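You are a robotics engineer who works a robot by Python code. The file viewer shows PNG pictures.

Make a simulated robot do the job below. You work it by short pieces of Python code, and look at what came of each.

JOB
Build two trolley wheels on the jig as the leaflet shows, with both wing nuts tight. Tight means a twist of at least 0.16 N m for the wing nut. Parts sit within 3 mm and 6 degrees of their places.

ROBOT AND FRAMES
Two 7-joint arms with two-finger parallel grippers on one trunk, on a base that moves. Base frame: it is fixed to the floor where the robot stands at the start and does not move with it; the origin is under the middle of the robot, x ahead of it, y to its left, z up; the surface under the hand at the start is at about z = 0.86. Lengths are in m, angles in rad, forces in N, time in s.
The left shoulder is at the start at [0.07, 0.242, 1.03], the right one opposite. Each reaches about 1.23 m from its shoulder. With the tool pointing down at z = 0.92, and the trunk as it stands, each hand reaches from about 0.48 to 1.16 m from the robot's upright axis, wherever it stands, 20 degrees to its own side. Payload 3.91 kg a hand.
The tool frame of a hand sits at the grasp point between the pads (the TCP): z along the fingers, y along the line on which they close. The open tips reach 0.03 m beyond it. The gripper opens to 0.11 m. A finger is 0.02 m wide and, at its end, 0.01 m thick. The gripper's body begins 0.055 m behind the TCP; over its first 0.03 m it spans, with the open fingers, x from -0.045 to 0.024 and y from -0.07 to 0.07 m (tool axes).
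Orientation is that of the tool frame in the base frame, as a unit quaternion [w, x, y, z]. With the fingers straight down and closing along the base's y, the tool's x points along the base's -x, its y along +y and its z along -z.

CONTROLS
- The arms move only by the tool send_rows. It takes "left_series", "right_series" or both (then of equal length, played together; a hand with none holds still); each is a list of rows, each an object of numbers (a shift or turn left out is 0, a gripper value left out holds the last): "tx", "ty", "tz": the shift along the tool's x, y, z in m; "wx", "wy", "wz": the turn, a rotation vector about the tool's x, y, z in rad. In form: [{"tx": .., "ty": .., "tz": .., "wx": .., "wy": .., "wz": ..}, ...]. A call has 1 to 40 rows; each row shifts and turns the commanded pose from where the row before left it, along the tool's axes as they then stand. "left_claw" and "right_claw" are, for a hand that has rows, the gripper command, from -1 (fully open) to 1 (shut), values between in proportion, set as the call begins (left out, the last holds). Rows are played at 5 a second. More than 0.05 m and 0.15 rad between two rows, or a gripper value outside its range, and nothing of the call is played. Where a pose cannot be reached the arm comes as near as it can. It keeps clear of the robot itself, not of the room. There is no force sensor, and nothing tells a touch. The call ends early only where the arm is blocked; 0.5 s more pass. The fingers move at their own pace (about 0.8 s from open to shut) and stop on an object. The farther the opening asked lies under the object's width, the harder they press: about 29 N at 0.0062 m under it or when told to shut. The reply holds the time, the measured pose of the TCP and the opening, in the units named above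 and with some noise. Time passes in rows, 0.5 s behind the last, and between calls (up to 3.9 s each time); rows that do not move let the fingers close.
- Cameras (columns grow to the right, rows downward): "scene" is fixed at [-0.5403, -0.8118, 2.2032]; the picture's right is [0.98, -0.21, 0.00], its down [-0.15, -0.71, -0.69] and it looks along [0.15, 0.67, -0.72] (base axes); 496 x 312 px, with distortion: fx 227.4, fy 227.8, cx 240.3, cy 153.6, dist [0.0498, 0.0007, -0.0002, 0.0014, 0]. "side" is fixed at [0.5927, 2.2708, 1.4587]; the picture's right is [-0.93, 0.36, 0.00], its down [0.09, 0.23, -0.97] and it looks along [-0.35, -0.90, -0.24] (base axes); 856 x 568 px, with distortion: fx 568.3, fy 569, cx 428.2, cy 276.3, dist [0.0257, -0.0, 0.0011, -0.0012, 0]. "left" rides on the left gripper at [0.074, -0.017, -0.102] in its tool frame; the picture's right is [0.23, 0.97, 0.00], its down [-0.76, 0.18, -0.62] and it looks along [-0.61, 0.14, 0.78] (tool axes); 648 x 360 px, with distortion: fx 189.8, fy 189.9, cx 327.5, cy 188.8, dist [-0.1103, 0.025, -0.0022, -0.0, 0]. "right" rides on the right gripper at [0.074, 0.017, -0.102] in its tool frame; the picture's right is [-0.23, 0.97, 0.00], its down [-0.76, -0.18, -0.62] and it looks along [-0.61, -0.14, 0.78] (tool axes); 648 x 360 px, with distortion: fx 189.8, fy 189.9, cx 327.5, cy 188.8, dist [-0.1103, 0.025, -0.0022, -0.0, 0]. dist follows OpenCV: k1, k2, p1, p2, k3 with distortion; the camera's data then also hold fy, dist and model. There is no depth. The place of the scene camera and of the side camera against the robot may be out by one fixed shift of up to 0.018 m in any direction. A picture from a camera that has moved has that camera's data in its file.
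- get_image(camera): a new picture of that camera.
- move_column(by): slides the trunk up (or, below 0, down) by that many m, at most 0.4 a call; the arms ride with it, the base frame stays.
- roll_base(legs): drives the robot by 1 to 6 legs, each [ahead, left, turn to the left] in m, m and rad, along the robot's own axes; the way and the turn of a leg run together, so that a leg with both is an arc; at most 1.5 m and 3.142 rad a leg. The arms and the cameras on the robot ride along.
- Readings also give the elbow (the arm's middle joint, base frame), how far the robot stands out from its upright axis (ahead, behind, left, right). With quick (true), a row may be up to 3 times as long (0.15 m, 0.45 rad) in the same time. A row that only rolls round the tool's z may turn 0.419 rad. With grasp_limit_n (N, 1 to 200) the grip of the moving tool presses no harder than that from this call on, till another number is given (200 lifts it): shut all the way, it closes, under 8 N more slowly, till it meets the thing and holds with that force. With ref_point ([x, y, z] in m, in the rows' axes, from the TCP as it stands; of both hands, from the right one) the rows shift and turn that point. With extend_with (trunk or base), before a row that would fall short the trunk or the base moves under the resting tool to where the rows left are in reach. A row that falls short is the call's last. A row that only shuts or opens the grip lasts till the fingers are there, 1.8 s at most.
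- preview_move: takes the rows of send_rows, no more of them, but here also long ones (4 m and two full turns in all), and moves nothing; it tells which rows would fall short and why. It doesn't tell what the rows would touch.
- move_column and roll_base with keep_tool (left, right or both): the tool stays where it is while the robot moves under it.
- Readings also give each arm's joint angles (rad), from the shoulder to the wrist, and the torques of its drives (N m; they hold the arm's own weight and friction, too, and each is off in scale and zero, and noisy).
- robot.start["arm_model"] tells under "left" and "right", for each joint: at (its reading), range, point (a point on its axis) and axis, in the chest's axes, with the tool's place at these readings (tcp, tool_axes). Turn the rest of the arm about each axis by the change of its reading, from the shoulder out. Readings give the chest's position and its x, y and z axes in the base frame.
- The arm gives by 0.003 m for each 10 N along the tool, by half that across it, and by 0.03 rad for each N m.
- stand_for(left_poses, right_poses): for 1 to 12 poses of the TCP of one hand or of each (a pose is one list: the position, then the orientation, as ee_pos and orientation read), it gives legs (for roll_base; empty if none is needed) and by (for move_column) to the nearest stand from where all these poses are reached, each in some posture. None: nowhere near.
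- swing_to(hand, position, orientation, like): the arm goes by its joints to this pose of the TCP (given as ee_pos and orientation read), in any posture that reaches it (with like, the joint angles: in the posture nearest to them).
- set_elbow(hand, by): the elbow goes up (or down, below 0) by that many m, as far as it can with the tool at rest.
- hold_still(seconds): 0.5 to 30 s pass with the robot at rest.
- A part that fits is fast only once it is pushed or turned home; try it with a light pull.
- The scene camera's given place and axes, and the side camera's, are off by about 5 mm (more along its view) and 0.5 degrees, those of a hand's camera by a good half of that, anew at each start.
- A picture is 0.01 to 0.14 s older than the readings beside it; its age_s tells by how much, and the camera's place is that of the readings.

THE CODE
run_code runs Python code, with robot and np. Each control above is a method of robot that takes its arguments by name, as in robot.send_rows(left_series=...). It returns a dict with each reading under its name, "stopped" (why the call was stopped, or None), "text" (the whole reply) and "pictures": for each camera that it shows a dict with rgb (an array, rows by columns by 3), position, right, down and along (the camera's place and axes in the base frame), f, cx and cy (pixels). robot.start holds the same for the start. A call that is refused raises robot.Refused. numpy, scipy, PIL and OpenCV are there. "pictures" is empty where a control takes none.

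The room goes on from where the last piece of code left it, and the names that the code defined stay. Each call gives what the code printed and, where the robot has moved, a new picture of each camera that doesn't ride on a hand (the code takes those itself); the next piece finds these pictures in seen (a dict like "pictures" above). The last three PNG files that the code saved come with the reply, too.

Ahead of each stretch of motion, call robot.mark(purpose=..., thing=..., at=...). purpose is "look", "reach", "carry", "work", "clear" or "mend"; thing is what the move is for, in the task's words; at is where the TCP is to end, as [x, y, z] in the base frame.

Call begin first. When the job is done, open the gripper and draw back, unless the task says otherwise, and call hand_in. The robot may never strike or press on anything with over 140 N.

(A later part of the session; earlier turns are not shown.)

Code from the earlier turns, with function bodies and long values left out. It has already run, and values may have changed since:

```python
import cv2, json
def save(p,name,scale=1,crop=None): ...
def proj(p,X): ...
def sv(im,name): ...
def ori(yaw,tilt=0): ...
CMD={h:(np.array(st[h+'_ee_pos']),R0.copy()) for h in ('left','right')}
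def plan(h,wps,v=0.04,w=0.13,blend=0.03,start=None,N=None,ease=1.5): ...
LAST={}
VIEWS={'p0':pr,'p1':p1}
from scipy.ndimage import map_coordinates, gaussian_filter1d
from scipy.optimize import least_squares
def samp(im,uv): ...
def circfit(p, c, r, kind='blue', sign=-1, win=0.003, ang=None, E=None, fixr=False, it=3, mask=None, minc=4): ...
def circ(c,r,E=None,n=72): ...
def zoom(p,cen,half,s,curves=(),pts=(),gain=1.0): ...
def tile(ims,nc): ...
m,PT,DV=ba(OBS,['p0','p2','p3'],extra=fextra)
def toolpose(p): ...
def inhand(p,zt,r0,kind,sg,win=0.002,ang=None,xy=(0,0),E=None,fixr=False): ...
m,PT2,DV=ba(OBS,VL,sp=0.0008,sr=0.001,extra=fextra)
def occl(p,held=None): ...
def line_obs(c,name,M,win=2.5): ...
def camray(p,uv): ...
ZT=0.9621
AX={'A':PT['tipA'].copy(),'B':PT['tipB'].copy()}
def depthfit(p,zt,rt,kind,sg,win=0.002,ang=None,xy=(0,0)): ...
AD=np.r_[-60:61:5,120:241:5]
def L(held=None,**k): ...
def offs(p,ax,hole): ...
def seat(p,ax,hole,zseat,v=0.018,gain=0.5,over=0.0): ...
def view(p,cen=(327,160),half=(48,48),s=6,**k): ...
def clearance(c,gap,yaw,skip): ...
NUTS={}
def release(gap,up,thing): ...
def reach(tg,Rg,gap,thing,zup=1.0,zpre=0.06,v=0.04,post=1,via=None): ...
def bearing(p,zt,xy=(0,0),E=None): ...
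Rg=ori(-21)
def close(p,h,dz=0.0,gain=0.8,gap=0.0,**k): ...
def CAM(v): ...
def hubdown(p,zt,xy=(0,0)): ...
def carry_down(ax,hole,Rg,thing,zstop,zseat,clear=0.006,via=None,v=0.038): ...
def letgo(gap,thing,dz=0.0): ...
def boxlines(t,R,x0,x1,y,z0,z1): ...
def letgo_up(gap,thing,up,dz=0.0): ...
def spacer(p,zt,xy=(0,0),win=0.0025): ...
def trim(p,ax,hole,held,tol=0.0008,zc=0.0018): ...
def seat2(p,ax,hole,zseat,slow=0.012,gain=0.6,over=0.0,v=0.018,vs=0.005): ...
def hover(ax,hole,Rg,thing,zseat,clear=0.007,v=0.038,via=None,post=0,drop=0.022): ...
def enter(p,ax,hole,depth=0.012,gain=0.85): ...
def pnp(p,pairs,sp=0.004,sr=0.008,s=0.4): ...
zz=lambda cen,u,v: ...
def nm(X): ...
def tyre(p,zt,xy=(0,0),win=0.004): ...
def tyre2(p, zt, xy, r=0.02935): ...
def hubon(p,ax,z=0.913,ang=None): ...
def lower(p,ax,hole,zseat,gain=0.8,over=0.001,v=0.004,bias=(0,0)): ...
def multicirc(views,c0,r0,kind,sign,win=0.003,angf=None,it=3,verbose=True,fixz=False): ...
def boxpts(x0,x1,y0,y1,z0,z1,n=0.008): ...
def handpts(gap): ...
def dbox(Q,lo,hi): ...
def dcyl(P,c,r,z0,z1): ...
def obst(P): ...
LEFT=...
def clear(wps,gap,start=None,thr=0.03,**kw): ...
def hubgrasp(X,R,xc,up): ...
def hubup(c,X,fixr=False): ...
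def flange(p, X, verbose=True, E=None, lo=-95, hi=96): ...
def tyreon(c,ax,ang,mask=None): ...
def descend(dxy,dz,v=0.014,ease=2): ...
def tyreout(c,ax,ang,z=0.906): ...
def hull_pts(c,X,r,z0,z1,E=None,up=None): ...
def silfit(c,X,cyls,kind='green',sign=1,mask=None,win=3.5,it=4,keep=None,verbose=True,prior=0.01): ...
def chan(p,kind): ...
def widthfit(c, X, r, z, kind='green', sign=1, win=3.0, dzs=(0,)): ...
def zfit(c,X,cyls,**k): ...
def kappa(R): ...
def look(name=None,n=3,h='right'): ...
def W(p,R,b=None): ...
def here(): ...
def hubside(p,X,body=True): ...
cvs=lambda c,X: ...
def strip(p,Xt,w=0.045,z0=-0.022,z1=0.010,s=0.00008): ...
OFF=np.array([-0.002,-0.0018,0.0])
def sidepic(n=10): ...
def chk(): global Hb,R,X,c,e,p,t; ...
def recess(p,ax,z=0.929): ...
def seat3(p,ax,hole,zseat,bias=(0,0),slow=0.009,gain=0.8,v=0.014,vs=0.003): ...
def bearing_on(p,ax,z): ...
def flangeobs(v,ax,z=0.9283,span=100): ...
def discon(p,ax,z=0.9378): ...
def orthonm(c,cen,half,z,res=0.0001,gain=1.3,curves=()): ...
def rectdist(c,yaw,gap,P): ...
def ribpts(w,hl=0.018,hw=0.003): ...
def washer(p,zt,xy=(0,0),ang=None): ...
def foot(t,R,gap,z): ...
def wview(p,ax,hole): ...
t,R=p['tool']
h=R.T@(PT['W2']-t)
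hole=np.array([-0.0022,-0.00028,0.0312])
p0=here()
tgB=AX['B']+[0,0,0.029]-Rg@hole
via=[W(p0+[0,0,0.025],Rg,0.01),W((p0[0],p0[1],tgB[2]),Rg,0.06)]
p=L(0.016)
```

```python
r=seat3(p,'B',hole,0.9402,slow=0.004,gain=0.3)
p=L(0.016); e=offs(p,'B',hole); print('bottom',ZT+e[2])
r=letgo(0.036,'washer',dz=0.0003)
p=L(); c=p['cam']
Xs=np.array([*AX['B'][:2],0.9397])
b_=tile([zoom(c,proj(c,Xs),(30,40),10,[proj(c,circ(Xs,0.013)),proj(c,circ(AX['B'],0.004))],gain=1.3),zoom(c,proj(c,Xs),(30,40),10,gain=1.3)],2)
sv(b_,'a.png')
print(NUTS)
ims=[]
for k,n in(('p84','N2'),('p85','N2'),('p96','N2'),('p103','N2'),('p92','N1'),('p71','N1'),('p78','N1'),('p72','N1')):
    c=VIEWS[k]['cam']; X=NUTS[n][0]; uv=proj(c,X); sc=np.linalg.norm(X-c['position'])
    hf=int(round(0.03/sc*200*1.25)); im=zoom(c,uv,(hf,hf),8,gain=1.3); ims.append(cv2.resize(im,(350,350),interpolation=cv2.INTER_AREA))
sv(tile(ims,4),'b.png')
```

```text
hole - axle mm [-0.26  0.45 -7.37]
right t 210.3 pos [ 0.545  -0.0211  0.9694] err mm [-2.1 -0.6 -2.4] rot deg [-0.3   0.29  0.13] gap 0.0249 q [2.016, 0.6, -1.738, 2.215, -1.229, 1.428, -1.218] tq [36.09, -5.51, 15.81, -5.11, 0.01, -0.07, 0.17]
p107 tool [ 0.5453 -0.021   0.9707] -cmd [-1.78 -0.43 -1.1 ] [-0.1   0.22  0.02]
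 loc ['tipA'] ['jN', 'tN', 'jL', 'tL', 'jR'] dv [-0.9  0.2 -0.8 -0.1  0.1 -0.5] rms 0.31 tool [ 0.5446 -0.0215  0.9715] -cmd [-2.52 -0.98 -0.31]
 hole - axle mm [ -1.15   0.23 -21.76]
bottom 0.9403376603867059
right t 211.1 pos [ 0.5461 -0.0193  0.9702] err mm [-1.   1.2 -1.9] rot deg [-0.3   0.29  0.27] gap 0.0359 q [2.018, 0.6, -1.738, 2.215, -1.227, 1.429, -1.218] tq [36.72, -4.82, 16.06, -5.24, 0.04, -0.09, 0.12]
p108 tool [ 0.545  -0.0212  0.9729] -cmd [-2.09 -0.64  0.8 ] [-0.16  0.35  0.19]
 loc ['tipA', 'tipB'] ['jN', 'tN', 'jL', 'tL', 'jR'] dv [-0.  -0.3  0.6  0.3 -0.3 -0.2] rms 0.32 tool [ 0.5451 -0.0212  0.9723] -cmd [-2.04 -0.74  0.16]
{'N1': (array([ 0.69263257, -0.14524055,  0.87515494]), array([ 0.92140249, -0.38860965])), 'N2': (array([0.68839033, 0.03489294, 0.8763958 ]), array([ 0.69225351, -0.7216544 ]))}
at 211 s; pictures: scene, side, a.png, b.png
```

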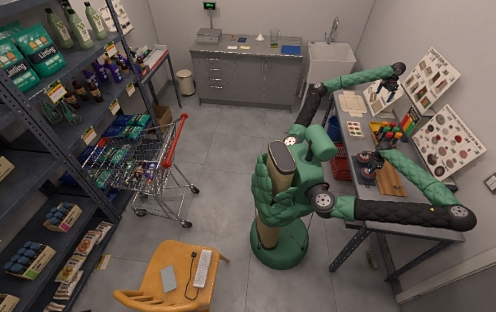

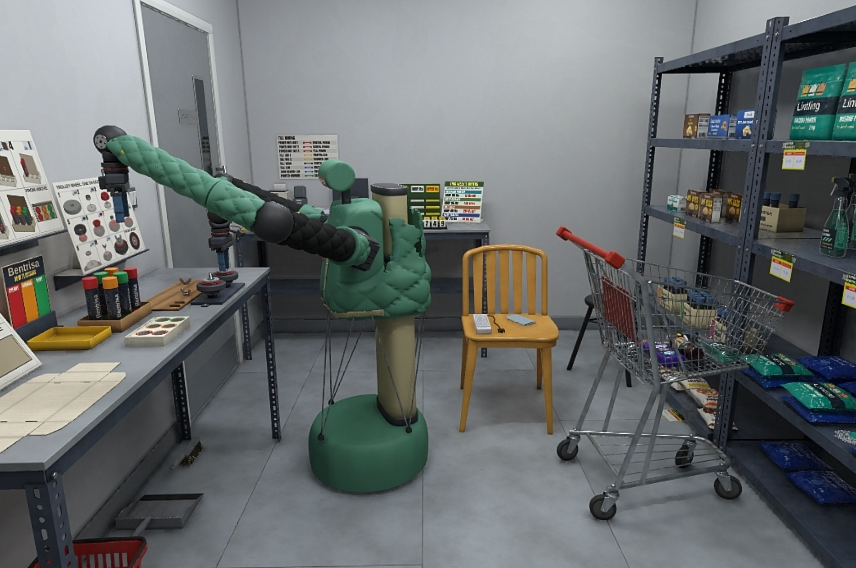

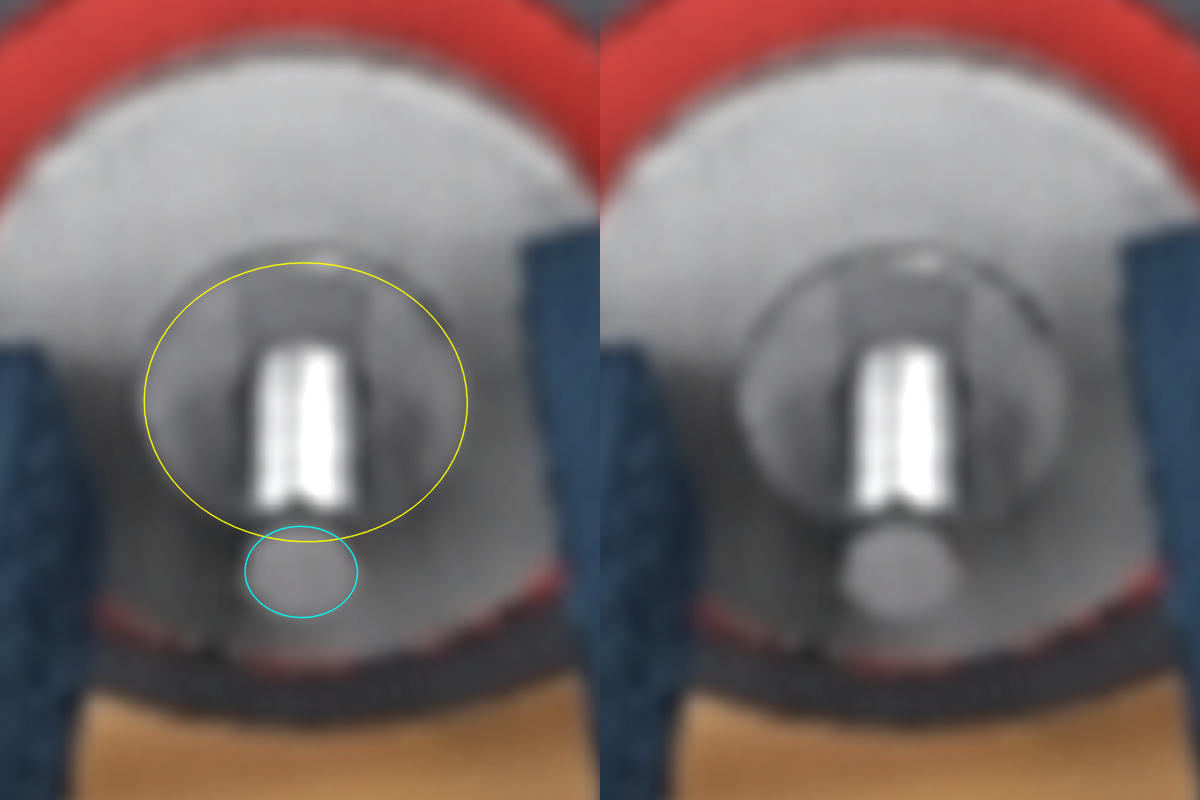

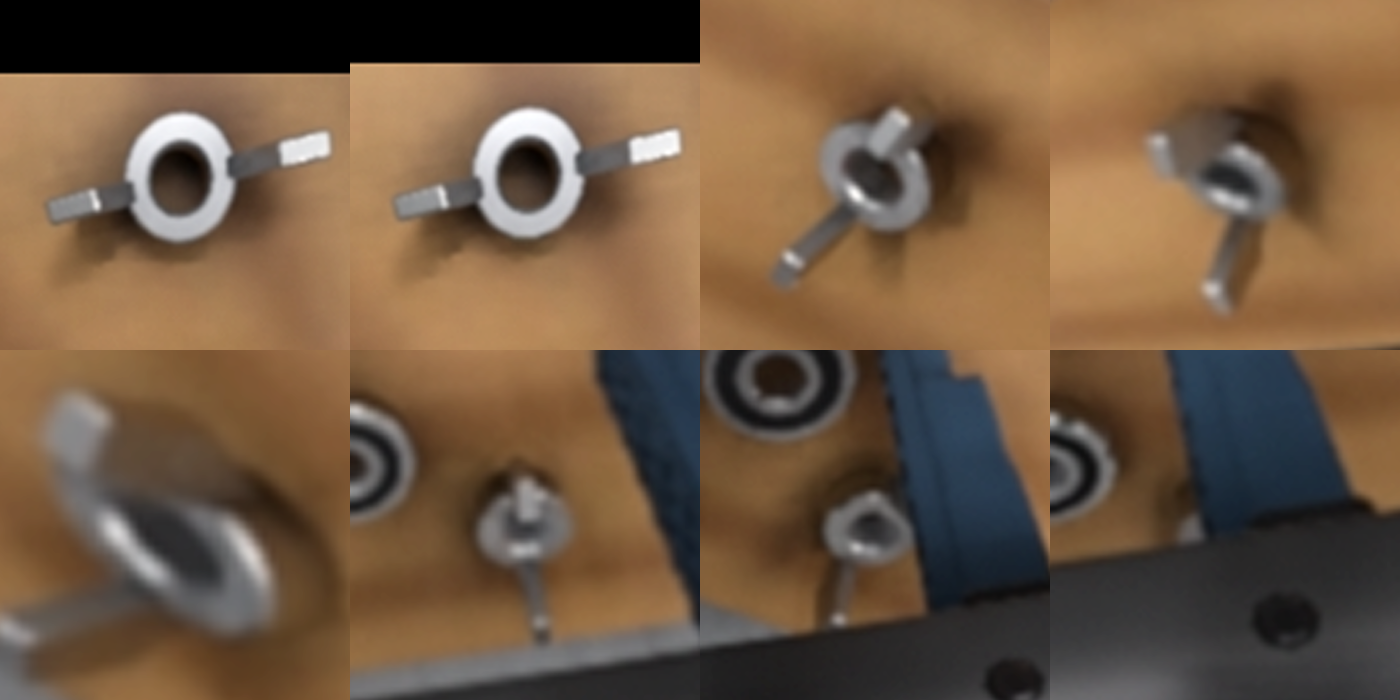

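```python
obsN={}
for n,ks in(('N2',('p84','p85','p96','p97','p103','p104','p99','p92','p86','p71','p73')),('N1',('p71','p92','p99','p86','p89','p80','p78'))):
    obsN[n]=[]
    for k in ks:
        c=VIEWS[k]['cam']; X=NUTS[n][0]
        f=circfit(c,X,0.010,'blue',-1,0.003)
        if f: print(n,k,np.round(f['c'],4),round(f['r']*2e3,2),f['n'],round(f['mad']*1e3,2),'cam',np.round(c['position']-X,3)); obsN[n].append((c,f['uv'],f['mad']))
def nutmodel(X,ang,hb=0.011,rb=0.010,ri=0.0165,zi=0.0145,ro=0.0235,zo=0.010,w=0.002):
    u=np.array([np.cos(ang),np.sin(ang),0]); v=np.array([-u[1],u[0],0]); ez=np.array([0,0,1.]); cv=[circ(X,rb),circ(X-[0,0,hb],rb),circ(X,0.005)]
    d=np.array([-(zi-zo),-(ro-ri)]); d/=np.linalg.norm(d)
    for s in(1,-1):
        a=np.array([ri,zi]); b=np.array([ro,zo]); a2=a+d*(ri-0.009)/-d[0]; b2=b+d*(ro-rb)/-d[0]
        for sv_ in(1,-1): cv.append(np.array([X+s*u*q_[0]+ez*q_[1]+sv_*w*v for q_ in(a2,a,b,b2)]))
        for q_ in(a,b): cv.append(np.array([X+s*u*q_[0]+ez*q_[1]+sv_*w*v for sv_ in(1,-1)]))
    return cv
def nutview(k,X,ang,size=460,**kw):
    c=VIEWS[k]['cam'] if isinstance(k,str) else k; uv=proj(c,X+[0,0,0.003]); cvs_=[proj(c,x) for x in nutmodel(X,ang,**kw)]
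    al=np.vstack(cvs_); hf=int(np.abs(al-uv).max()+4); s=max(2,size//(2*hf))
    im=zoom(c,uv,(hf,hf),s,gain=1.3); x0=np.round(uv)-hf
    for cv_ in cvs_: cv2.polylines(im,[np.round(((cv_-x0+0.5)*s-0.5)*8).astype(np.int32)],False,(0,255,255),1,cv2.LINE_AA,3)
    return im
sv(tile([nutview(k,NUTS['N2'][0],np.radians(-46.2)) for k in('p84','p96','p103','p73','p99','p86')],3),'a.png')
```

```text
N2 p84 [0.6886 0.0357 0.8764] 20.03 72 0.06 cam [ 0.008 -0.004  0.121]
N2 p85 [0.6883 0.0351 0.8764] 20.13 72 0.06 cam [ 0.007 -0.006  0.122]
N2 p96 [0.6886 0.0349 0.8764] 20.74 70 0.24 cam [-0.059  0.096  0.138]
N2 p97 [0.6889 0.0355 0.8764] 20.74 70 0.21 cam [-0.06   0.097  0.127]
N2 p103 [0.689  0.0359 0.8764] 19.36 63 0.4 cam [-0.032  0.185  0.129]
N2 p104 [0.6899 0.0362 0.8764] 18.64 65 0.24 cam [-0.032  0.185  0.127]
N2 p99 [0.6884 0.0352 0.8764] 20.75 67 0.36 cam [-0.167  0.07   0.223]
N2 p92 [0.689  0.0352 0.8764] 20.6 70 0.29 cam [-0.155  0.039  0.227]
N2 p86 [0.6869 0.0334 0.8764] 19.75 72 0.24 cam [-0.208 -0.099  0.226]
N2 p71 [0.6873 0.0348 0.8764] 20.57 72 0.39 cam [-0.136 -0.141  0.166]
N2 p73 [0.6867 0.0341 0.8764] 18.8 72 0.25 cam [-0.137 -0.139  0.127]
N1 p71 [ 0.6934 -0.1458  0.8752] 21.41 72 0.25 cam [-0.14   0.039  0.167]
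N1 p92 [ 0.6946 -0.1446  0.8752] 18.27 60 0.34 cam [-0.159  0.219  0.228]
N1 p99 [ 0.6953 -0.1464  0.8752] 18.08 65 0.54 cam [-0.171  0.25   0.225]
N1 p86 [ 0.6923 -0.1456  0.8752] 20.59 72 0.47 cam [-0.212  0.081  0.227]
N1 p89 [ 0.6938 -0.1469  0.8752] 21.33 72 0.45 cam [-0.211  0.08   0.188]
N1 p80 [ 0.6919 -0.148   0.8752] 23.67 70 0.54 cam [-0.172  0.247  0.231]
N1 p78 [ 0.6938 -0.1459  0.8752] 20.97 72 0.27 cam [-0.112 -0.034  0.128]
at 211 s; pictures: a.png
```

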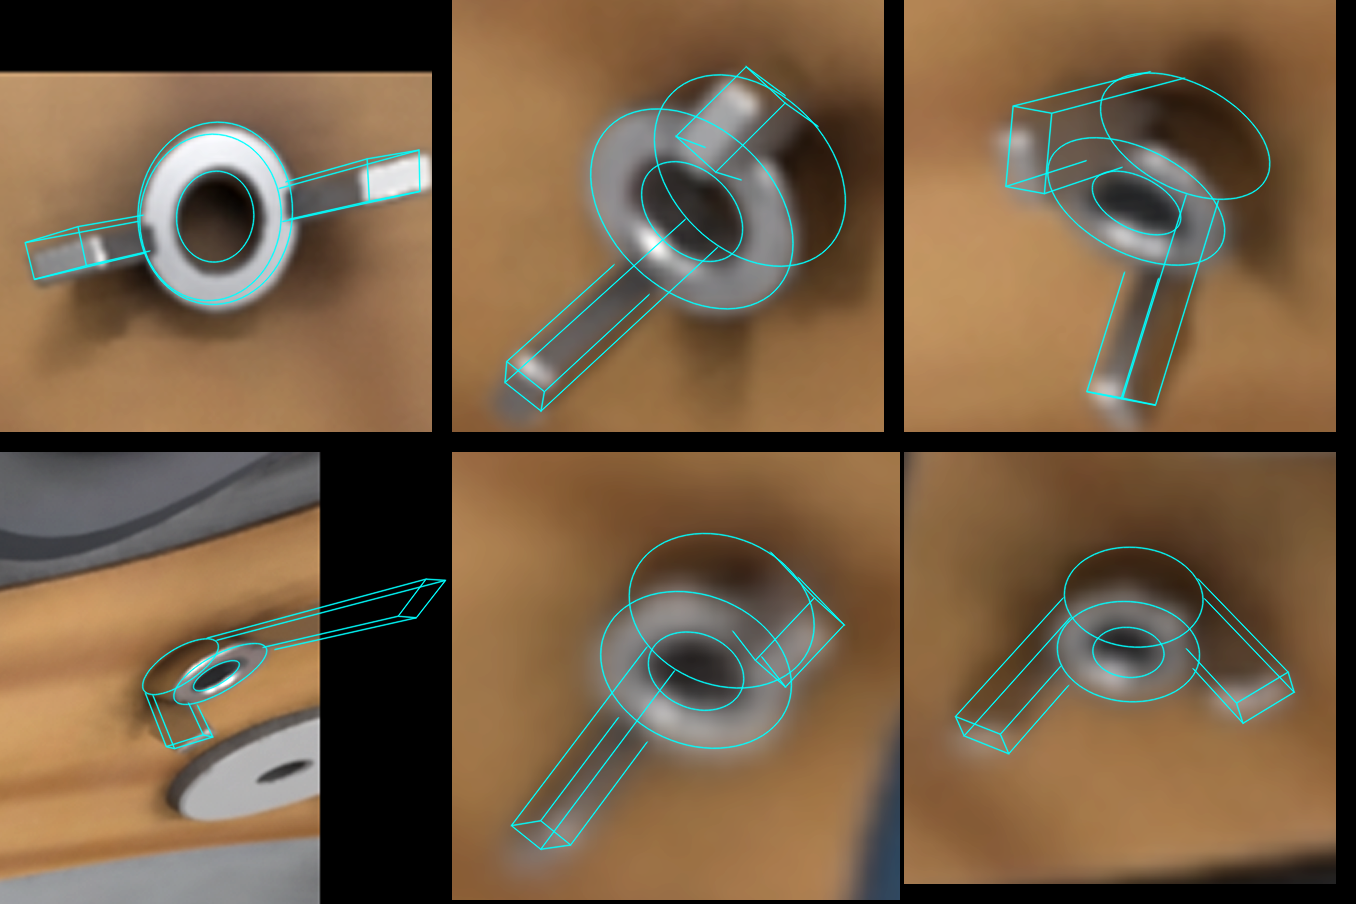

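```python
D_=[]
for k,v in VIEWS.items():
    if 'dv' not in v or 'cmd' not in v: continue
    t,R=v['tool']; 
    if R[2,2]>-0.995: continue
    tg_,Rg_=toolpose(v); yaw=np.degrees(np.arctan2(-R[1,0],-R[0,0]))
    D_.append((k,yaw,t-tg_,t-v['cmd'][0],R,len(v.get('used',{})),t))
ys=np.array([round(d[1]/5)*5 for d in D_])
for y in np.unique(ys):
    S_=[d for d,yy in zip(D_,ys) if yy==y]
    print(y,len(S_),'loc-given',np.round(np.mean([d[2] for d in S_],0)*1e3,2),np.round(np.std([d[2] for d in S_],0)*1e3,2),'loc-cmd',np.round(np.mean([d[3] for d in S_],0)*1e3,2),np.round(np.std([d[3] for d in S_],0)*1e3,2))
for j,name in((2,'given'),(3,'cmd')):
  for minl in(0,1):
    S_=[d for d in D_ if d[5]>=minl]
    A_=np.vstack([np.hstack([np.eye(2),d[4][:2,:2]]) for d in S_]); b_=np.concatenate([d[j][:2] for d in S_])
    x,res_,_,_=np.linalg.lstsq(A_,b_,rcond=None); s2=res_[0]/(len(b_)-4); print(name,minl,len(S_),np.round(x*1e3,2),np.round(np.sqrt(np.diag(np.linalg.inv(A_.T@A_))*s2)*1e3,2))
print(np.round(m,5))
```

```text
-45 2 loc-given [-1.66  0.45 -1.5 ] [0.26 0.57 0.19] loc-cmd [-2.12 -2.31  3.31] [0.26 0.37 0.84]
-20 52 loc-given [-0.05 -0.04  0.01] [0.69 0.61 0.81] loc-cmd [-2.1  -1.41  1.36] [0.6  0.79 1.61]
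-10 2 loc-given [-0.39  0.26 -0.2 ] [0.19 0.09 0.21] loc-cmd [-2.38 -0.38  0.34] [0.04 0.56 0.04]
-5 1 loc-given [-0.34 -0.26  0.47] [0. 0. 0.] loc-cmd [-1.89 -2.63  3.3 ] [0. 0. 0.]
5 2 loc-given [-0.77 -0.78 -0.47] [0.13 0.09 0.02] loc-cmd [-3.47 -1.72 -1.06] [0.04 0.54 0.22]
20 15 loc-given [-0.44 -0.82  0.18] [0.79 0.73 0.64] loc-cmd [-2.3  -2.37  0.53] [0.39 0.99 0.83]
45 12 loc-given [ 0.14 -0.98 -0.87] [0.24 0.7  0.64] loc-cmd [-2.13 -2.19 -0.25] [0.46 1.18 0.78]
given 0 86 [ 0.71 -0.39  0.96  0.01] [0.17 0.17 0.17 0.17]
given 1 55 [ 0.76 -0.34  0.99 -0.07] [0.23 0.23 0.23 0.23]
cmd 0 86 [-1.44 -1.96  0.83  0.21] [0.2 0.2 0.2 0.2]
cmd 1 55 [-1.3  -2.2   0.96  0.36] [0.28 0.28 0.28 0.28]
[ 0.00114 -0.00266  0.00186  0.0001  -0.00128 -0.00856]
at 211 s; pictures: none, as the robot has not moved
```

```python
AXT=np.array([-0.001,-0.00025,0])
def silcyl(c,X,r,ztop,zbot,kind,sign,ang,mask=None,win=2.5):
    # edge points of an upright cylinder's outline (near half: lower rim, far half: upper rim)
    im=chan(c,kind); a0_=np.arctan2(*(c['position']-X)[1::-1]); th=a0_+np.radians(ang); D=np.stack([np.cos(th),np.sin(th),0*th],1)
    near=(D@(c['position']-X))>r
    z=np.where(near,zbot,ztop); P=np.array([X[0],X[1],0])+r*D+z[:,None]*[0,0,1]
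    uv=proj(c,P); T=proj(c,P+0.0005*np.cross([0,0,1],D))-uv; n=np.stack([T[:,1],-T[:,0]],1); n/=np.linalg.norm(n,axis=1)[:,None]
    n*=np.sign(np.sum(n*(proj(c,P+0.001*D)-uv),1))[:,None]
    s=np.linspace(-win-2,win+2,91); I=samp(im,uv[:,None]+s[None,:,None]*n[:,None]); g=sign*gaussian_filter1d(I,5,axis=1,order=1,mode='nearest')
    j=g.argmax(1); ok=(np.abs(s[j])<win+1)&(I.max(1)-I.min(1)>10)&(uv[:,0]>5)&(uv[:,0]<642)&(uv[:,1]>5)&(uv[:,1]<354)
    if mask is not None: ok&=samp(mask.astype(np.float32),uv)<0.3
    return D[ok],z[ok],(uv+s[j][:,None]*n)[ok],n[ok]
def discfit(p,ax,r=0.028,free=True,span=125):
    c=p['cam']; X=np.array([*AX[ax][:2],0.937]); d=np.zeros(3); M=occl(p)
    for it in range(2):
        D,z,uv,n=silcyl(c,X+d,r,0.937+d[2],0.930+d[2],'red',1,np.arange(-span,span+1,3.),M); z=z-d[2]
        f=lambda v:np.sum((proj(c,np.array([X[0],X[1],0])+r*D+z[:,None]*[0,0,1]+np.array([v[0],v[1],v[2]*free]))-uv)*n,1)
        o=least_squares(f,d,x_scale=0.001,loss='soft_l1',f_scale=0.3); d=o.x*[1,1,free]
    return d,len(z),np.median(np.abs(o.fun))
for k,ax in(('p95','A'),('p99','A'),('p100','A'),('p102','A'),('p89','B'),('p105','B'),('p106','B'),('p108','B')):
    v=VIEWS[k]; t,R=v['tool']; d,n,md=discfit(v,ax,span=100); d2,n2,md2=discfit(v,ax,free=False,span=100)
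    print(k,ax,list(v['used']),round(t[2],4),'free',np.round(d*1e3,2),n,round(md,2),'| fixed',np.round(d2*1e3,2),round(md2,2),'tool',np.round(R.T@d2*1e3,2))
for k,ax in(('p99','B'),('p100','B'),('p102','B'),('p105','A'),('p106','A'),('p108','A')):
    v=VIEWS[k]; t,R=v['tool']; d,n,md=discfit(v,ax,span=180); d2,n2,md2=discfit(v,ax,free=False,span=180)
    print(k,ax,list(v['used']),round(t[2],4),'free',np.round(d*1e3,2),n,round(md,2),'| fixed',np.round(d2*1e3,2),round(md2,2))
```

```text
p95 A ['tipA'] 0.9853 free [ 0.4  -0.23  1.15] 67 0.11 | fixed [ 0.67 -0.06  0.  ] 0.12 tool [-0.43 -0.52 -0.  ]
p99 A ['tipB'] 1.0008 free [0.08 0.03 2.62] 55 0.09 | fixed [ 0.77 -0.03  0.  ] 0.15 tool [-0.72 -0.28 -0.  ]
p100 A ['tipB'] 0.987 free [-0.31  0.1   3.08] 48 0.08 | fixed [0.61 0.07 0.  ] 0.11 tool [-0.6  -0.13  0.  ]
p102 A ['tipA', 'tipB'] 0.9707 free [-0.24  0.49  2.58] 37 0.08 | fixed [0.65 0.44 0.  ] 0.08 tool [-0.76  0.21 -0.  ]
p89 B ['tipB'] 0.9643 free [-0.01 -0.2   0.71] 62 0.11 | fixed [ 0.18 -0.08  0.  ] 0.12 tool [-0.07 -0.19 -0.  ]
p105 B ['tipA'] 0.9996 free [-0.7   0.02  3.1 ] 54 0.1 | fixed [-0.1 -0.6  0. ] 0.18 tool [-0.12 -0.6   0.  ]
p106 B ['tipA'] 0.9859 free [-0.69 -0.01  2.94] 47 0.07 | fixed [-0.04 -0.61  0.  ] 0.11 tool [-0.17 -0.58  0.  ]
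p108 B ['tipA', 'tipB'] 0.9723 free [-0.47 -0.02  2.55] 38 0.09 | fixed [ 0.18 -0.6   0.  ] 0.1 tool [-0.38 -0.5   0.  ]
p99 B ['tipB'] 1.0008 free [ 0.09 -0.53 -0.6 ] 98 0.3 | fixed [ 0.08 -0.13  0.  ] 0.3
p100 B ['tipB'] 0.987 free [ 0.04 -0.41 -0.52] 91 0.21 | fixed [ 0.03 -0.05  0.  ] 0.2
p102 B ['tipA', 'tipB'] 0.9707 free [ 0.15 -0.34 -0.54] 84 0.2 | fixed [0.15 0.07 0.  ] 0.2
p105 A ['tipA'] 0.9996 free [ 1.01  0.57 -0.71] 89 0.18 | fixed [0.66 0.26 0.  ] 0.17
p106 A ['tipA'] 0.9859 free [0.41 0.18 0.34] 92 0.12 | fixed [0.6  0.35 0.  ] 0.15
p108 A ['tipA', 'tipB'] 0.9723 free [ 0.17 -0.03  0.81] 92 0.19 | fixed [0.65 0.4  0.  ] 0.2
at 211 s; pictures: none, as the robot has not moved
```

```python
DC={'A':np.array([0.00025,0.0001,0]),'B':np.array([0.00005,-0.0001,0])}; AX['A'][:2]=[0.59875,0.1122]
def Lw(ax,held=None,span=100):
    p=L(held); t,R=p['tool']; d,n,md=discfit(p,ax,free=False,span=span); corr=-(d-R@np.array([-0.0001,-0.00035,0])-DC[ax]); corr[2]=0
    p['tool']=(t+corr,R); p['cam']=dict(p['cam'],position=p['cam']['position']+corr)
    print(' disc fix',np.round(corr*1e3,2),n,round(md,2),'tool',np.round(t+corr,4),'axis-axle',np.round((t+corr+R@AXT-AX[ax])[:2]*1e3,2),'axis-cmd',np.round((t+corr+R@AXT-p['cmd'][0])*1e3,2)); return p
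N1=np.array([0.6925,-0.1458,0.8765]); N2=np.array([0.6886,0.0353,0.8765])
Rn=ori(-23)
OFF[:]=[-0.0020,-0.0028,0.0000]
tg=np.array([*N1[:2],0.9010])-Rn@AXT
p0=here(); R1=CMD['right'][1]
via=[W((p0[0],p0[1],1.02),R1,0.025),W(tg+[0,0,0.075],Rn,0.04),W(tg,Rn)]
LEFT.pop('N1'); clear(via,0.036,thr=0.04)
r=reach(tg,Rn,0.036,'wing nut',via=via,v=0.034)
p=L(); t,R=p['tool']
h=R.T@(N1-t); print('N1 in tool',np.round(h*1e3,2))
sv(tile([nutview(p['cam'],N1,np.radians(-22.9),size=640,ri=0.0153,zi=0.0155,ro=0.0233,zo=0.012),view(p,cen=(327,168),half=(32,32),s=10,gain=1.4)],2),'a.png')
```

```text
{'axleB': (11.8, 'fingers', 0.0), 'tyreB': (13.8, 'fingers', 0.0), 'tray': (2.2, 'fingers', 3.0), 'table': (8.0, 'fingers', 3.0)}
right t 213.9 pos [ 0.6919 -0.1445  0.9001] err mm [-1.8 -2.1 -0.9] rot deg [-0.14 -0.09 -0.07] gap 0.0359 q [1.908, 0.766, -1.845, 2.007, -1.377, 1.436, -1.545] tq [39.56, -6.46, 17.64, -2.93, -0.06, -0.19, 0.15]
p109 tool [ 0.6907 -0.1442  0.9012] -cmd [-3.01 -1.82  0.18] [-0.09  0.09 -0.06]
 loc [] ['tF', 'tR'] dv [ 0.3  0.1  0.1 -0.   0.1  0.1] rms 0.22 tool [ 0.6909 -0.144   0.9012] -cmd [-2.75 -1.62  0.17]
N1 in tool [-2.17 -1.   24.67]
at 214 s; pictures: scene, side, a.png
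```

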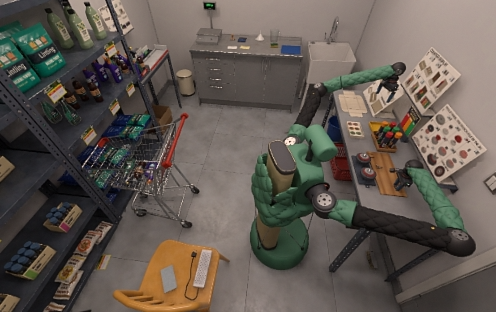

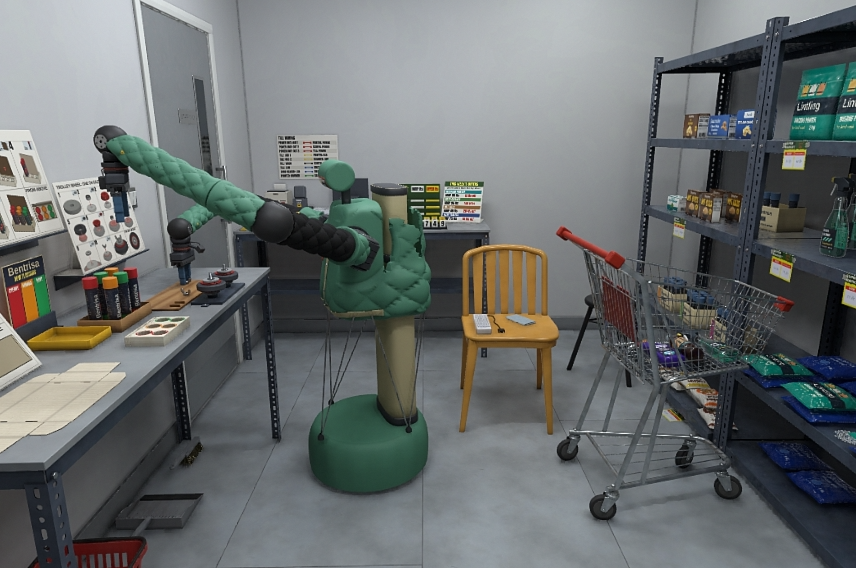

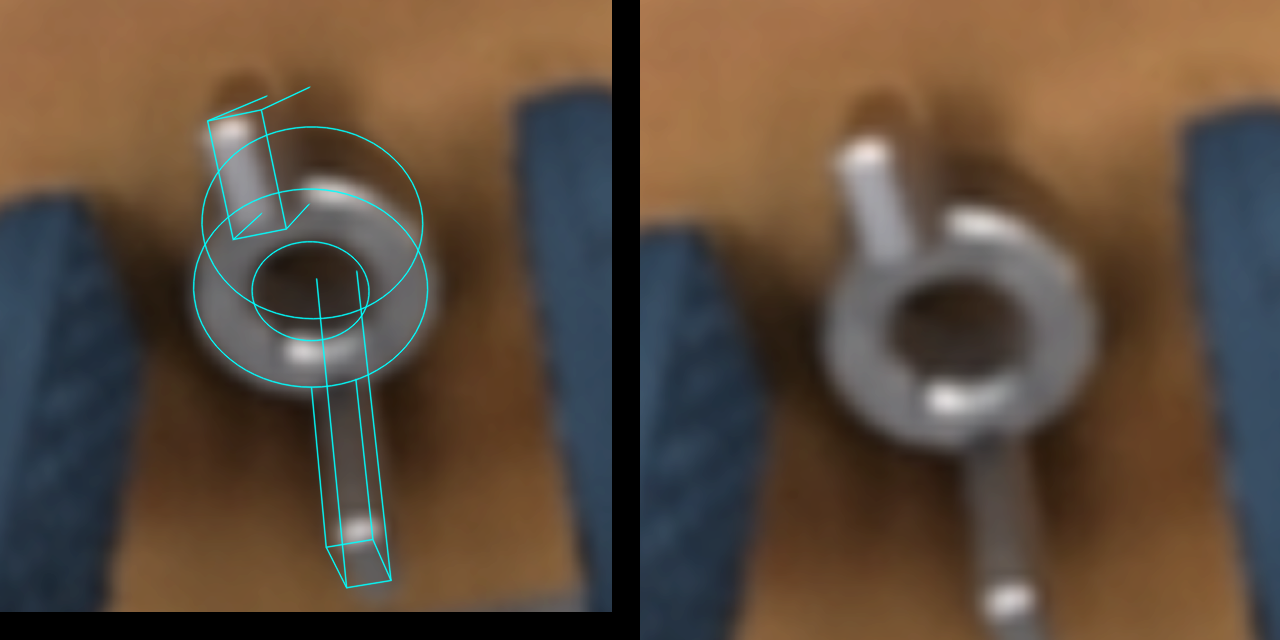

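```python
def nutin(p,zt,xy=(-0.001,-0.0003)):
    g=inhand(p,zt,0.0052,'gray:0.6',1,0.002,xy=xy,ang=np.r_[np.arange(20,150,5),np.arange(215,345,5)]); f=inhand(p,zt,0.0103,'blue',-1,0.0022,xy=xy,ang=np.r_[np.arange(25,165,5),np.arange(200,330,5)])
    print(' nut rim',np.round(f['c']*1e3,2),round(f['r']*2e3,2),round(f['mad']*1e3,2),'hole',np.round(g['c']*1e3,2),round(g['r']*2e3,2),round(g['mad']*1e3,2)); return f,g
f,g=nutin(p,h[2],h[:2])
hh=(f['c']+g['c'])/2-AXT
r=close(p,hh,dz=0.0,gain=0.85,N=1,ease=0)
p=L(0.016); t,R=p['tool']
h=R.T@(N1-t); print('N1 in tool',np.round(h*1e3,2))
f,g=nutin(p,0.0247)
sv(view(p,cen=(327,168),half=(32,32),s=12,gain=1.5,pts=[f['pts'],g['pts']]),'a.png')
```

```text
nut rim [-2.32 -0.71 24.67] 21.28 0.14 hole [-2.21 -0.56 24.67] 10.38 0.22
right t 214.5 pos [ 0.6928 -0.1436  0.8993] err mm [-1.7 -0.5 -1.7] rot deg [-0.22  0.05 -0.07] gap 0.0198 q [1.906, 0.764, -1.847, 2.004, -1.377, 1.438, -1.548] tq [40.04, -6.76, 18.43, -3.02, -0.01, -0.09, 0.14]
p110 tool [ 0.6919 -0.1444  0.9007] -cmd [-2.61 -1.34 -0.3 ] [-0.25  0.18 -0.03]
 loc [] ['tF', 'tR'] dv [ 0.4 -0.3  0.1  0.1  0.1  0.2] rms 0.61 tool [ 0.692  -0.144   0.9004] -cmd [-2.53 -0.95 -0.59]
N1 in tool [-1.16 -1.31 23.91]
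 nut rim [-2.29 -0.79 24.7 ] 20.79 0.21 hole [-1.99  0.17 24.7 ] 11.19 0.18
at 215 s; pictures: scene, side, a.png
```

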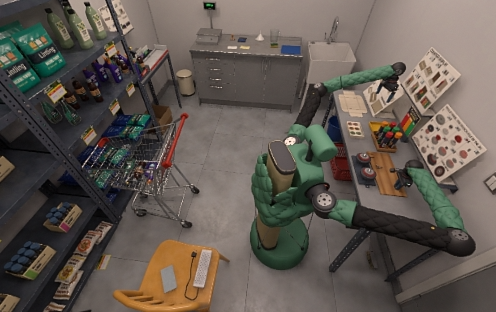

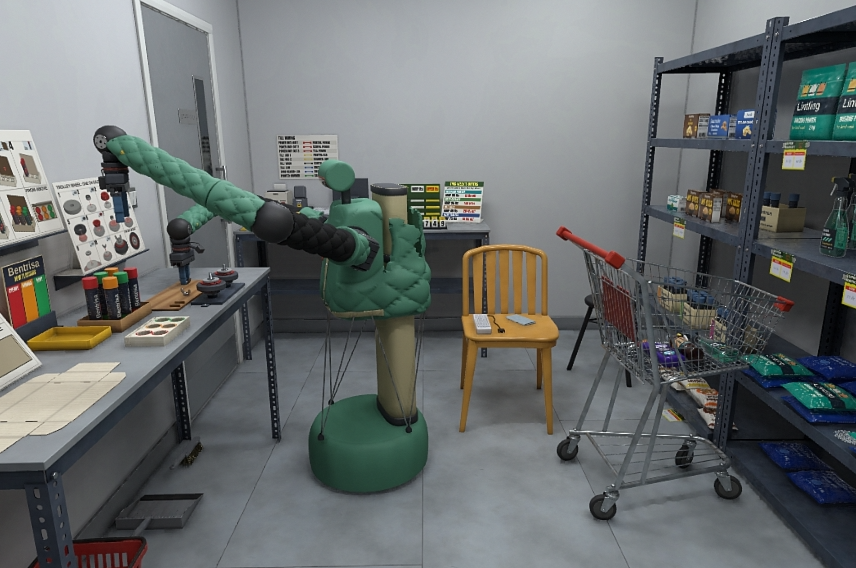

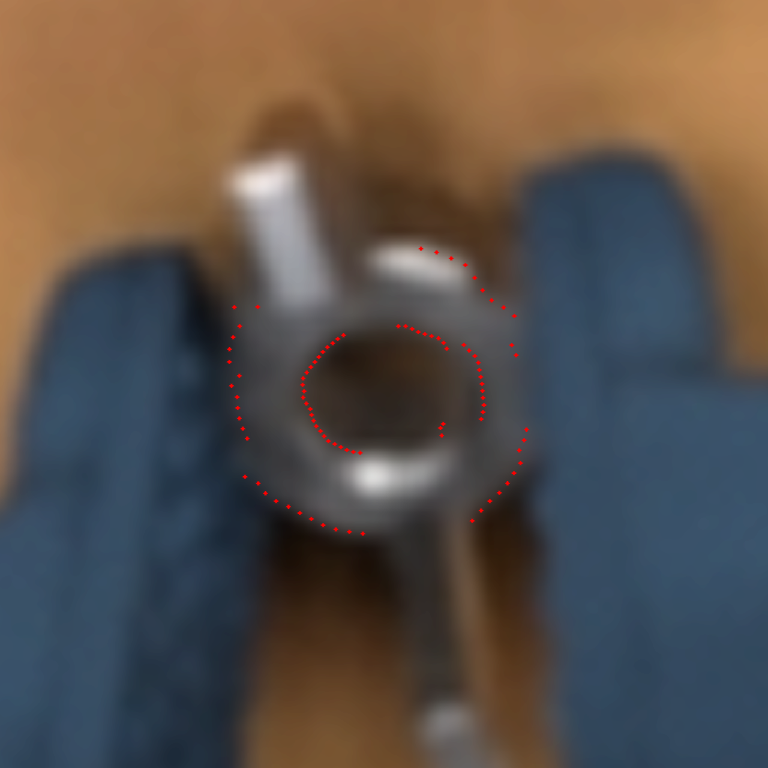

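```python
hole=np.array([-0.00155,-0.00028,0.0350])
print(robot.start['arm_model']['right'])
print(LAST['text'])
YS=75; Rs=ori(YS)
OFF[:]=[-0.0016,-0.0029,0.0003]
p0=here(); R1=CMD['right'][1]; tgB=AX['B']+[0,0,0.007]-Rs@hole; top=tgB+[0,0,0.022]
via=[W(p0+[0,0,0.02],R1,0.008),W((p0[0]-0.01,p0[1]+0.008,top[2]),ori(15),0.06)]
wp=via+[W(top,Rs,0.014),W(tgB,Rs)]
clear(wp,0.02,thr=0.04)
rows,end=plan('right',wp,v=0.036,w=0.14,ease=2.5); print(len(rows))
print(robot.preview_move(right_series=rows+[{'wz':0.4}]*14+[{'wz':0.15}])['text'])
```

```text
{'at': [2.01586, 0.81838, -1.37113, 1.73974, -1.15454, 2.01202, -2.09457], 'range': [[-1.15192, 2.96706], [-0.40143, 2.56563], [-2.56563, 2.56563], [0.03491, 2.51327], [-2.86234, 2.86234], [-2.00713, 2.00713], [-3.00197, 3.00197]], 'point': [[0.0602, -0.1565, 0.0012], [0.0602, -0.2431, 0.0012], [0.1598, -0.3616, 0.0498], [0.4129, -0.6132, 0.1815], [0.5098, -0.5107, 0.2651], [0.6607, -0.2449, 0.4129], [0.6617, -0.2449, 0.3579]], 'axis': [[0.0, -1.0, -0.0006], [0.4391, 0.0005, -0.8985], [0.614, -0.7302, 0.2996], [-0.5605, -0.1361, 0.8169], [0.4446, 0.7828, 0.4354], [-0.8657, 0.5003, -0.0156], [0.0181, 0.0002, -0.9998]], 'slides': [False, False, False, False, False, False, False], 'tcp': [0.6642, -0.2449, 0.2229], 'tool_axes': [[-0.9998, 0.0002, -0.0181], [0.0002, 1.0, 0.0002], [0.0181, 0.0002, -0.9998]]}
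t: 214.5
left_ee_pos: [0.8133, 0.4104, 1.2392]
left_orientation: [-0.001, 0.0, 1.0, -0.001]
left_finger_gap: 0.1095
left_joint angles: [2.065, 0.85, -1.543, 1.37, 1.826, -2.014, 0.581]
left_joint torques: [46.12, -11.94, 14.64, -2.53, 0.08, -0.15, -0.33]
left_elbow: [0.4073, 0.6239, 1.2107]
right_ee_pos: [0.6928, -0.1436, 0.8993]
right_orientation: [0.0, 0.2, 0.98, -0.002]
right_finger_gap: 0.0198
right_joint angles: [1.906, 0.764, -1.847, 2.004, -1.377, 1.438, -1.548]
right_joint torques: [40.04, -6.76, 18.43, -3.02, -0.01, -0.09, 0.14]
right_elbow: [0.4636, -0.5933, 1.1572]
right joints allow a turn about the tool's z of: [4.712, -1.396]
trunk travel left (down, up): [-0.475, 0.465]
robot x, y, heading: [0.0019, -0.0031, 0.0]
stands out: [0.88, 0.27, 0.708, 0.678]
chest position: [0.0102, 0.0017, 1.028]
chest axes: [[1.0, 0.0, -0.0098], [0.0, 1.0, -0.001], [0.0098, 0.001, 1.0]]
{'tray': (2.5, 'fingers', 0.0), 'table': (8.3, 'fingers', 0.0), 'axleB': (9.9, 'fingers', 4.0)}
17
every row is in reach
at 215 s; pictures: scene, side
```

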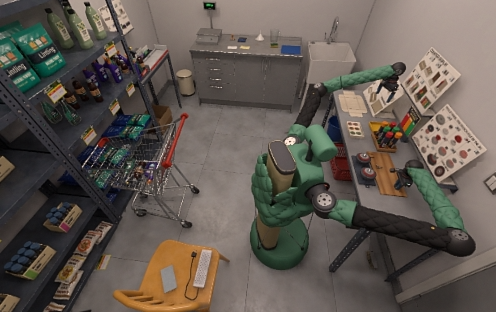

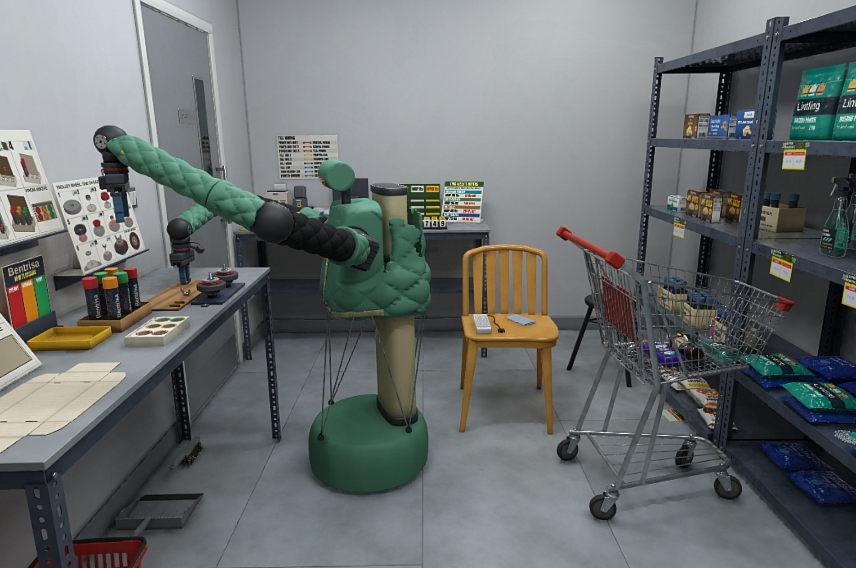

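```python
YS=72; Rs=ori(YS)
r=hover('B',hole,Rs,'wing nut',0.9395,via=via,v=0.036)
p=Lw('B',0.016); e=offs(p,'B',hole); f,g=nutin(p,0.024)
print(r['right joints allow a turn about the tool\'s z of'] if 'right joints allow a turn about the tool\'s z of' in r else [l for l in r['text'].split('\n') if 'allow' in l])
def nview(p,ax,hole,half=(30,42)):
    c=p['cam']; t,R=p['tool']; Xs=np.array([*AX[ax][:2],0.937]); cen=proj(c,t+R@hole)
    return tile([zoom(c,cen,half,10,[proj(c,circ(Xs+DC[ax],0.028)),proj(c,circ(Xs+[0,0,0.0025],0.013)),proj(c,circ(t+R@(hole-[0,0,0.011]),0.0105)),proj(c,circ(AX[ax],0.004)),proj(c,circ(Xs+[0,0,0.0025],0.005))],gain=1.4),zoom(c,cen,half,10,gain=1.4)],2)
sv(nview(p,'B',hole),'a.png'); save(p,'b.png',2)
```

```text
right t 218.7 pos [ 0.5467 -0.0228  1.0019] err mm [-1.7 -1.5 -1.9] rot deg [0.   0.   0.02] gap 0.0198 q [1.92, 0.614, -1.578, 2.196, -1.234, 1.559, -2.819] tq [37.44, -4.45, 16.22, -4.66, 0.09, -0.09, 0.12]
p111 tool [ 0.5461 -0.0225  1.0036] -cmd [-2.33 -1.13 -0.19] [ 0.04  0.07 -0.08]
 loc [] ['jN', 'tN', 'tF', 'jR', 'tR'] dv [-1.9 -1.8  0.3  0.2 -0.3 -0.1] rms 0.54 tool [ 0.5471 -0.0245  1.0023] -cmd [-1.34 -3.18 -1.51]
 disc fix [ 0.66 -0.14  0.  ] 59 0.19 tool [ 0.5478 -0.0246  1.0023] axis-axle [ 0.73 -0.94] axis-cmd [-0.13 -2.45 -1.51]
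 hole - axle mm [ 0.89 -0.41  5.19]
 nut rim [-2.16 -0.55 24.  ] 20.43 0.09 hole [-1.71 -0.39 24.  ] 11.43 0.08
[6.283, -0.175]
at 219 s; pictures: scene, side, a.png, b.png
```

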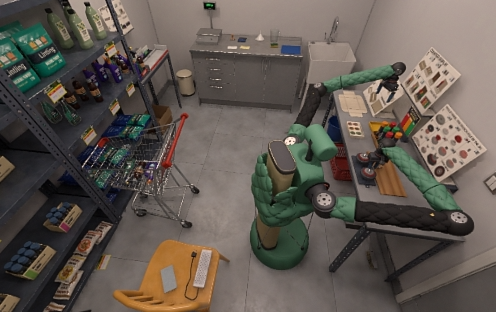

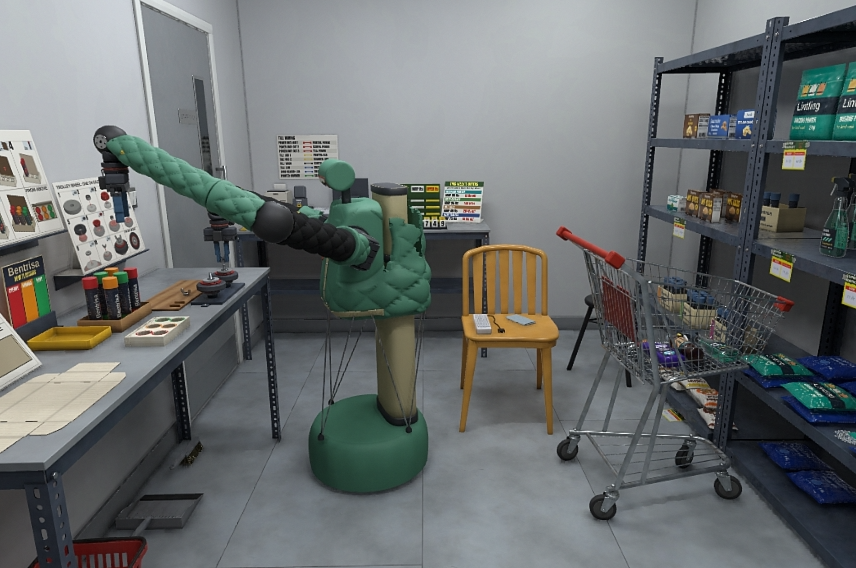

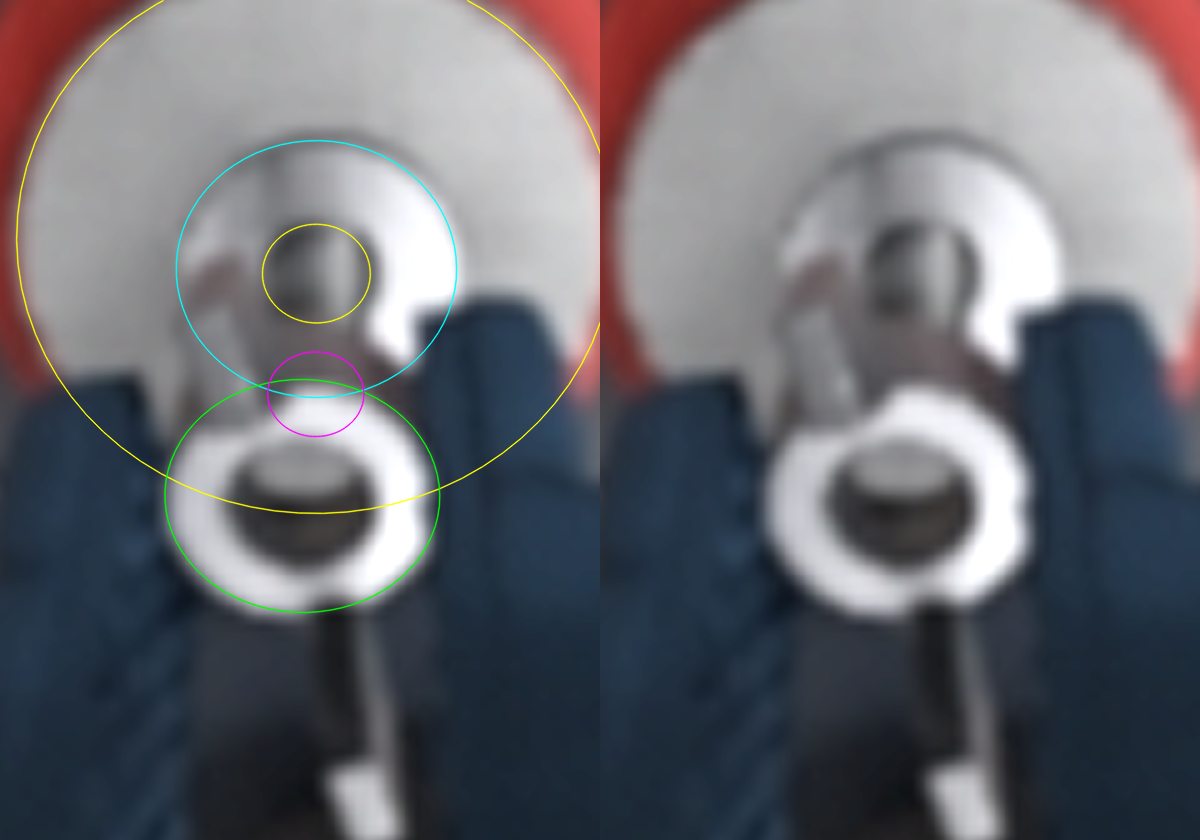

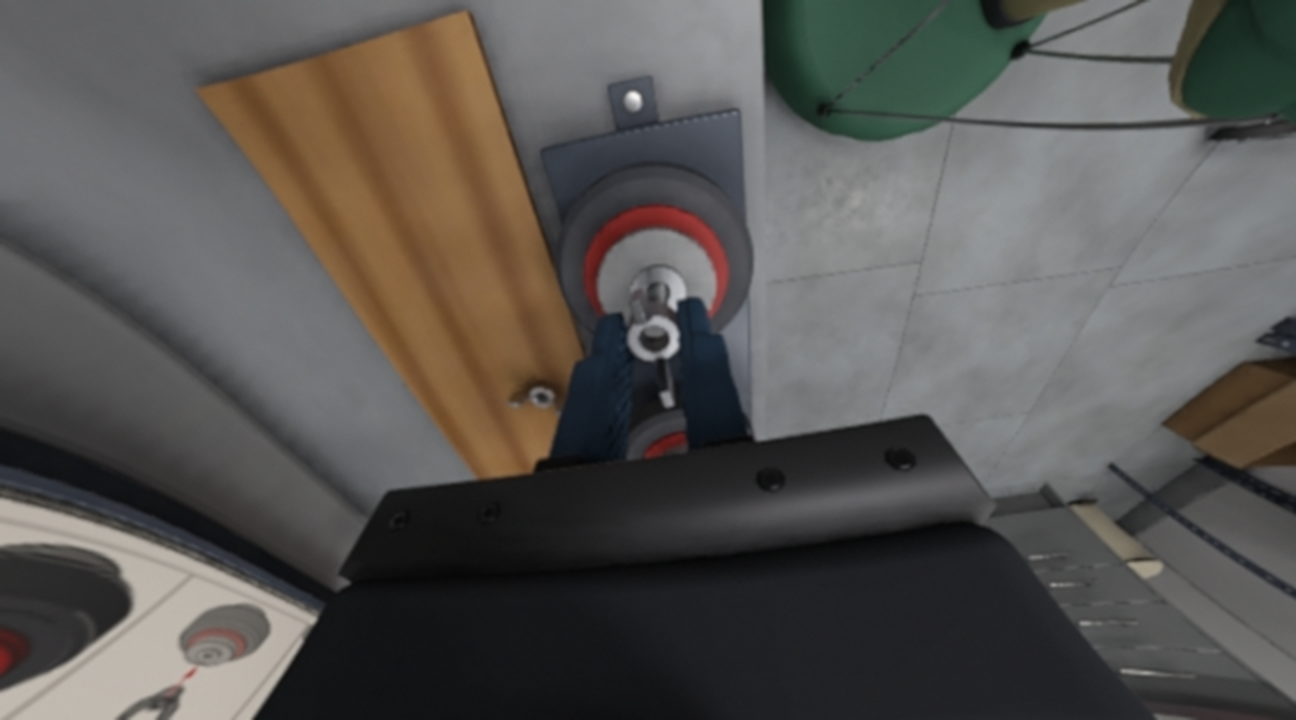

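```python
c=VIEWS['p84']['cam']; f=circfit(c,N2,0.010,'blue',-1,0.003); g=circfit(c,f['c'],0.0055,'gray:0.6',1,0.002); print('N2 ref',f['r']*2e3,g['r']*2e3)
hole=np.array([-0.0018,-0.00035,0.0348])
t,R=p['tool']; d=R@np.array([0.0,0.0011,0])
TQ=[]
r=descend(d[:2],-0.0082,v=0.003,ease=0)
p=Lw('B',0.016); e=offs(p,'B',hole); f,g=nutin(p,0.024)
sv(nview(p,'B',hole),'a.png')
```

```text
N2 ref 20.019428036716782 11.66258166082307
right t 220.0 pos [ 0.5467 -0.0208  0.9951] err mm [-0.7  0.2 -0.5] rot deg [0.   0.   0.02] gap 0.0198 q [1.911, 0.613, -1.581, 2.201, -1.246, 1.553, -2.813] tq [37.64, -4.26, 16.28, -4.52, 0.04, -0.15, 0.2]
p112 tool [ 0.5458 -0.021   0.9952] -cmd [-1.57  0.01 -0.4 ] [ 0.08  0.16 -0.06]
 loc [] ['jN', 'tN', 'tF', 'jR', 'tR'] dv [-1.9 -1.7 -1.2  0.3 -0.5 -0.3] rms 0.61 tool [ 0.5464 -0.0238  0.995 ] -cmd [-0.97 -2.77 -0.59]
 disc fix [0.68 0.   0.  ] 55 0.11 tool [ 0.5471 -0.0238  0.995 ] axis-axle [ 0.08 -0.05] axis-cmd [ 0.26 -1.9  -0.59]
 hole - axle mm [ 0.33  0.71 -1.89]
 nut rim [-2.12 -0.58 24.  ] 20.42 0.09 hole [-1.81 -0.43 24.  ] 11.08 0.08
at 220 s; pictures: scene, side, a.png
```

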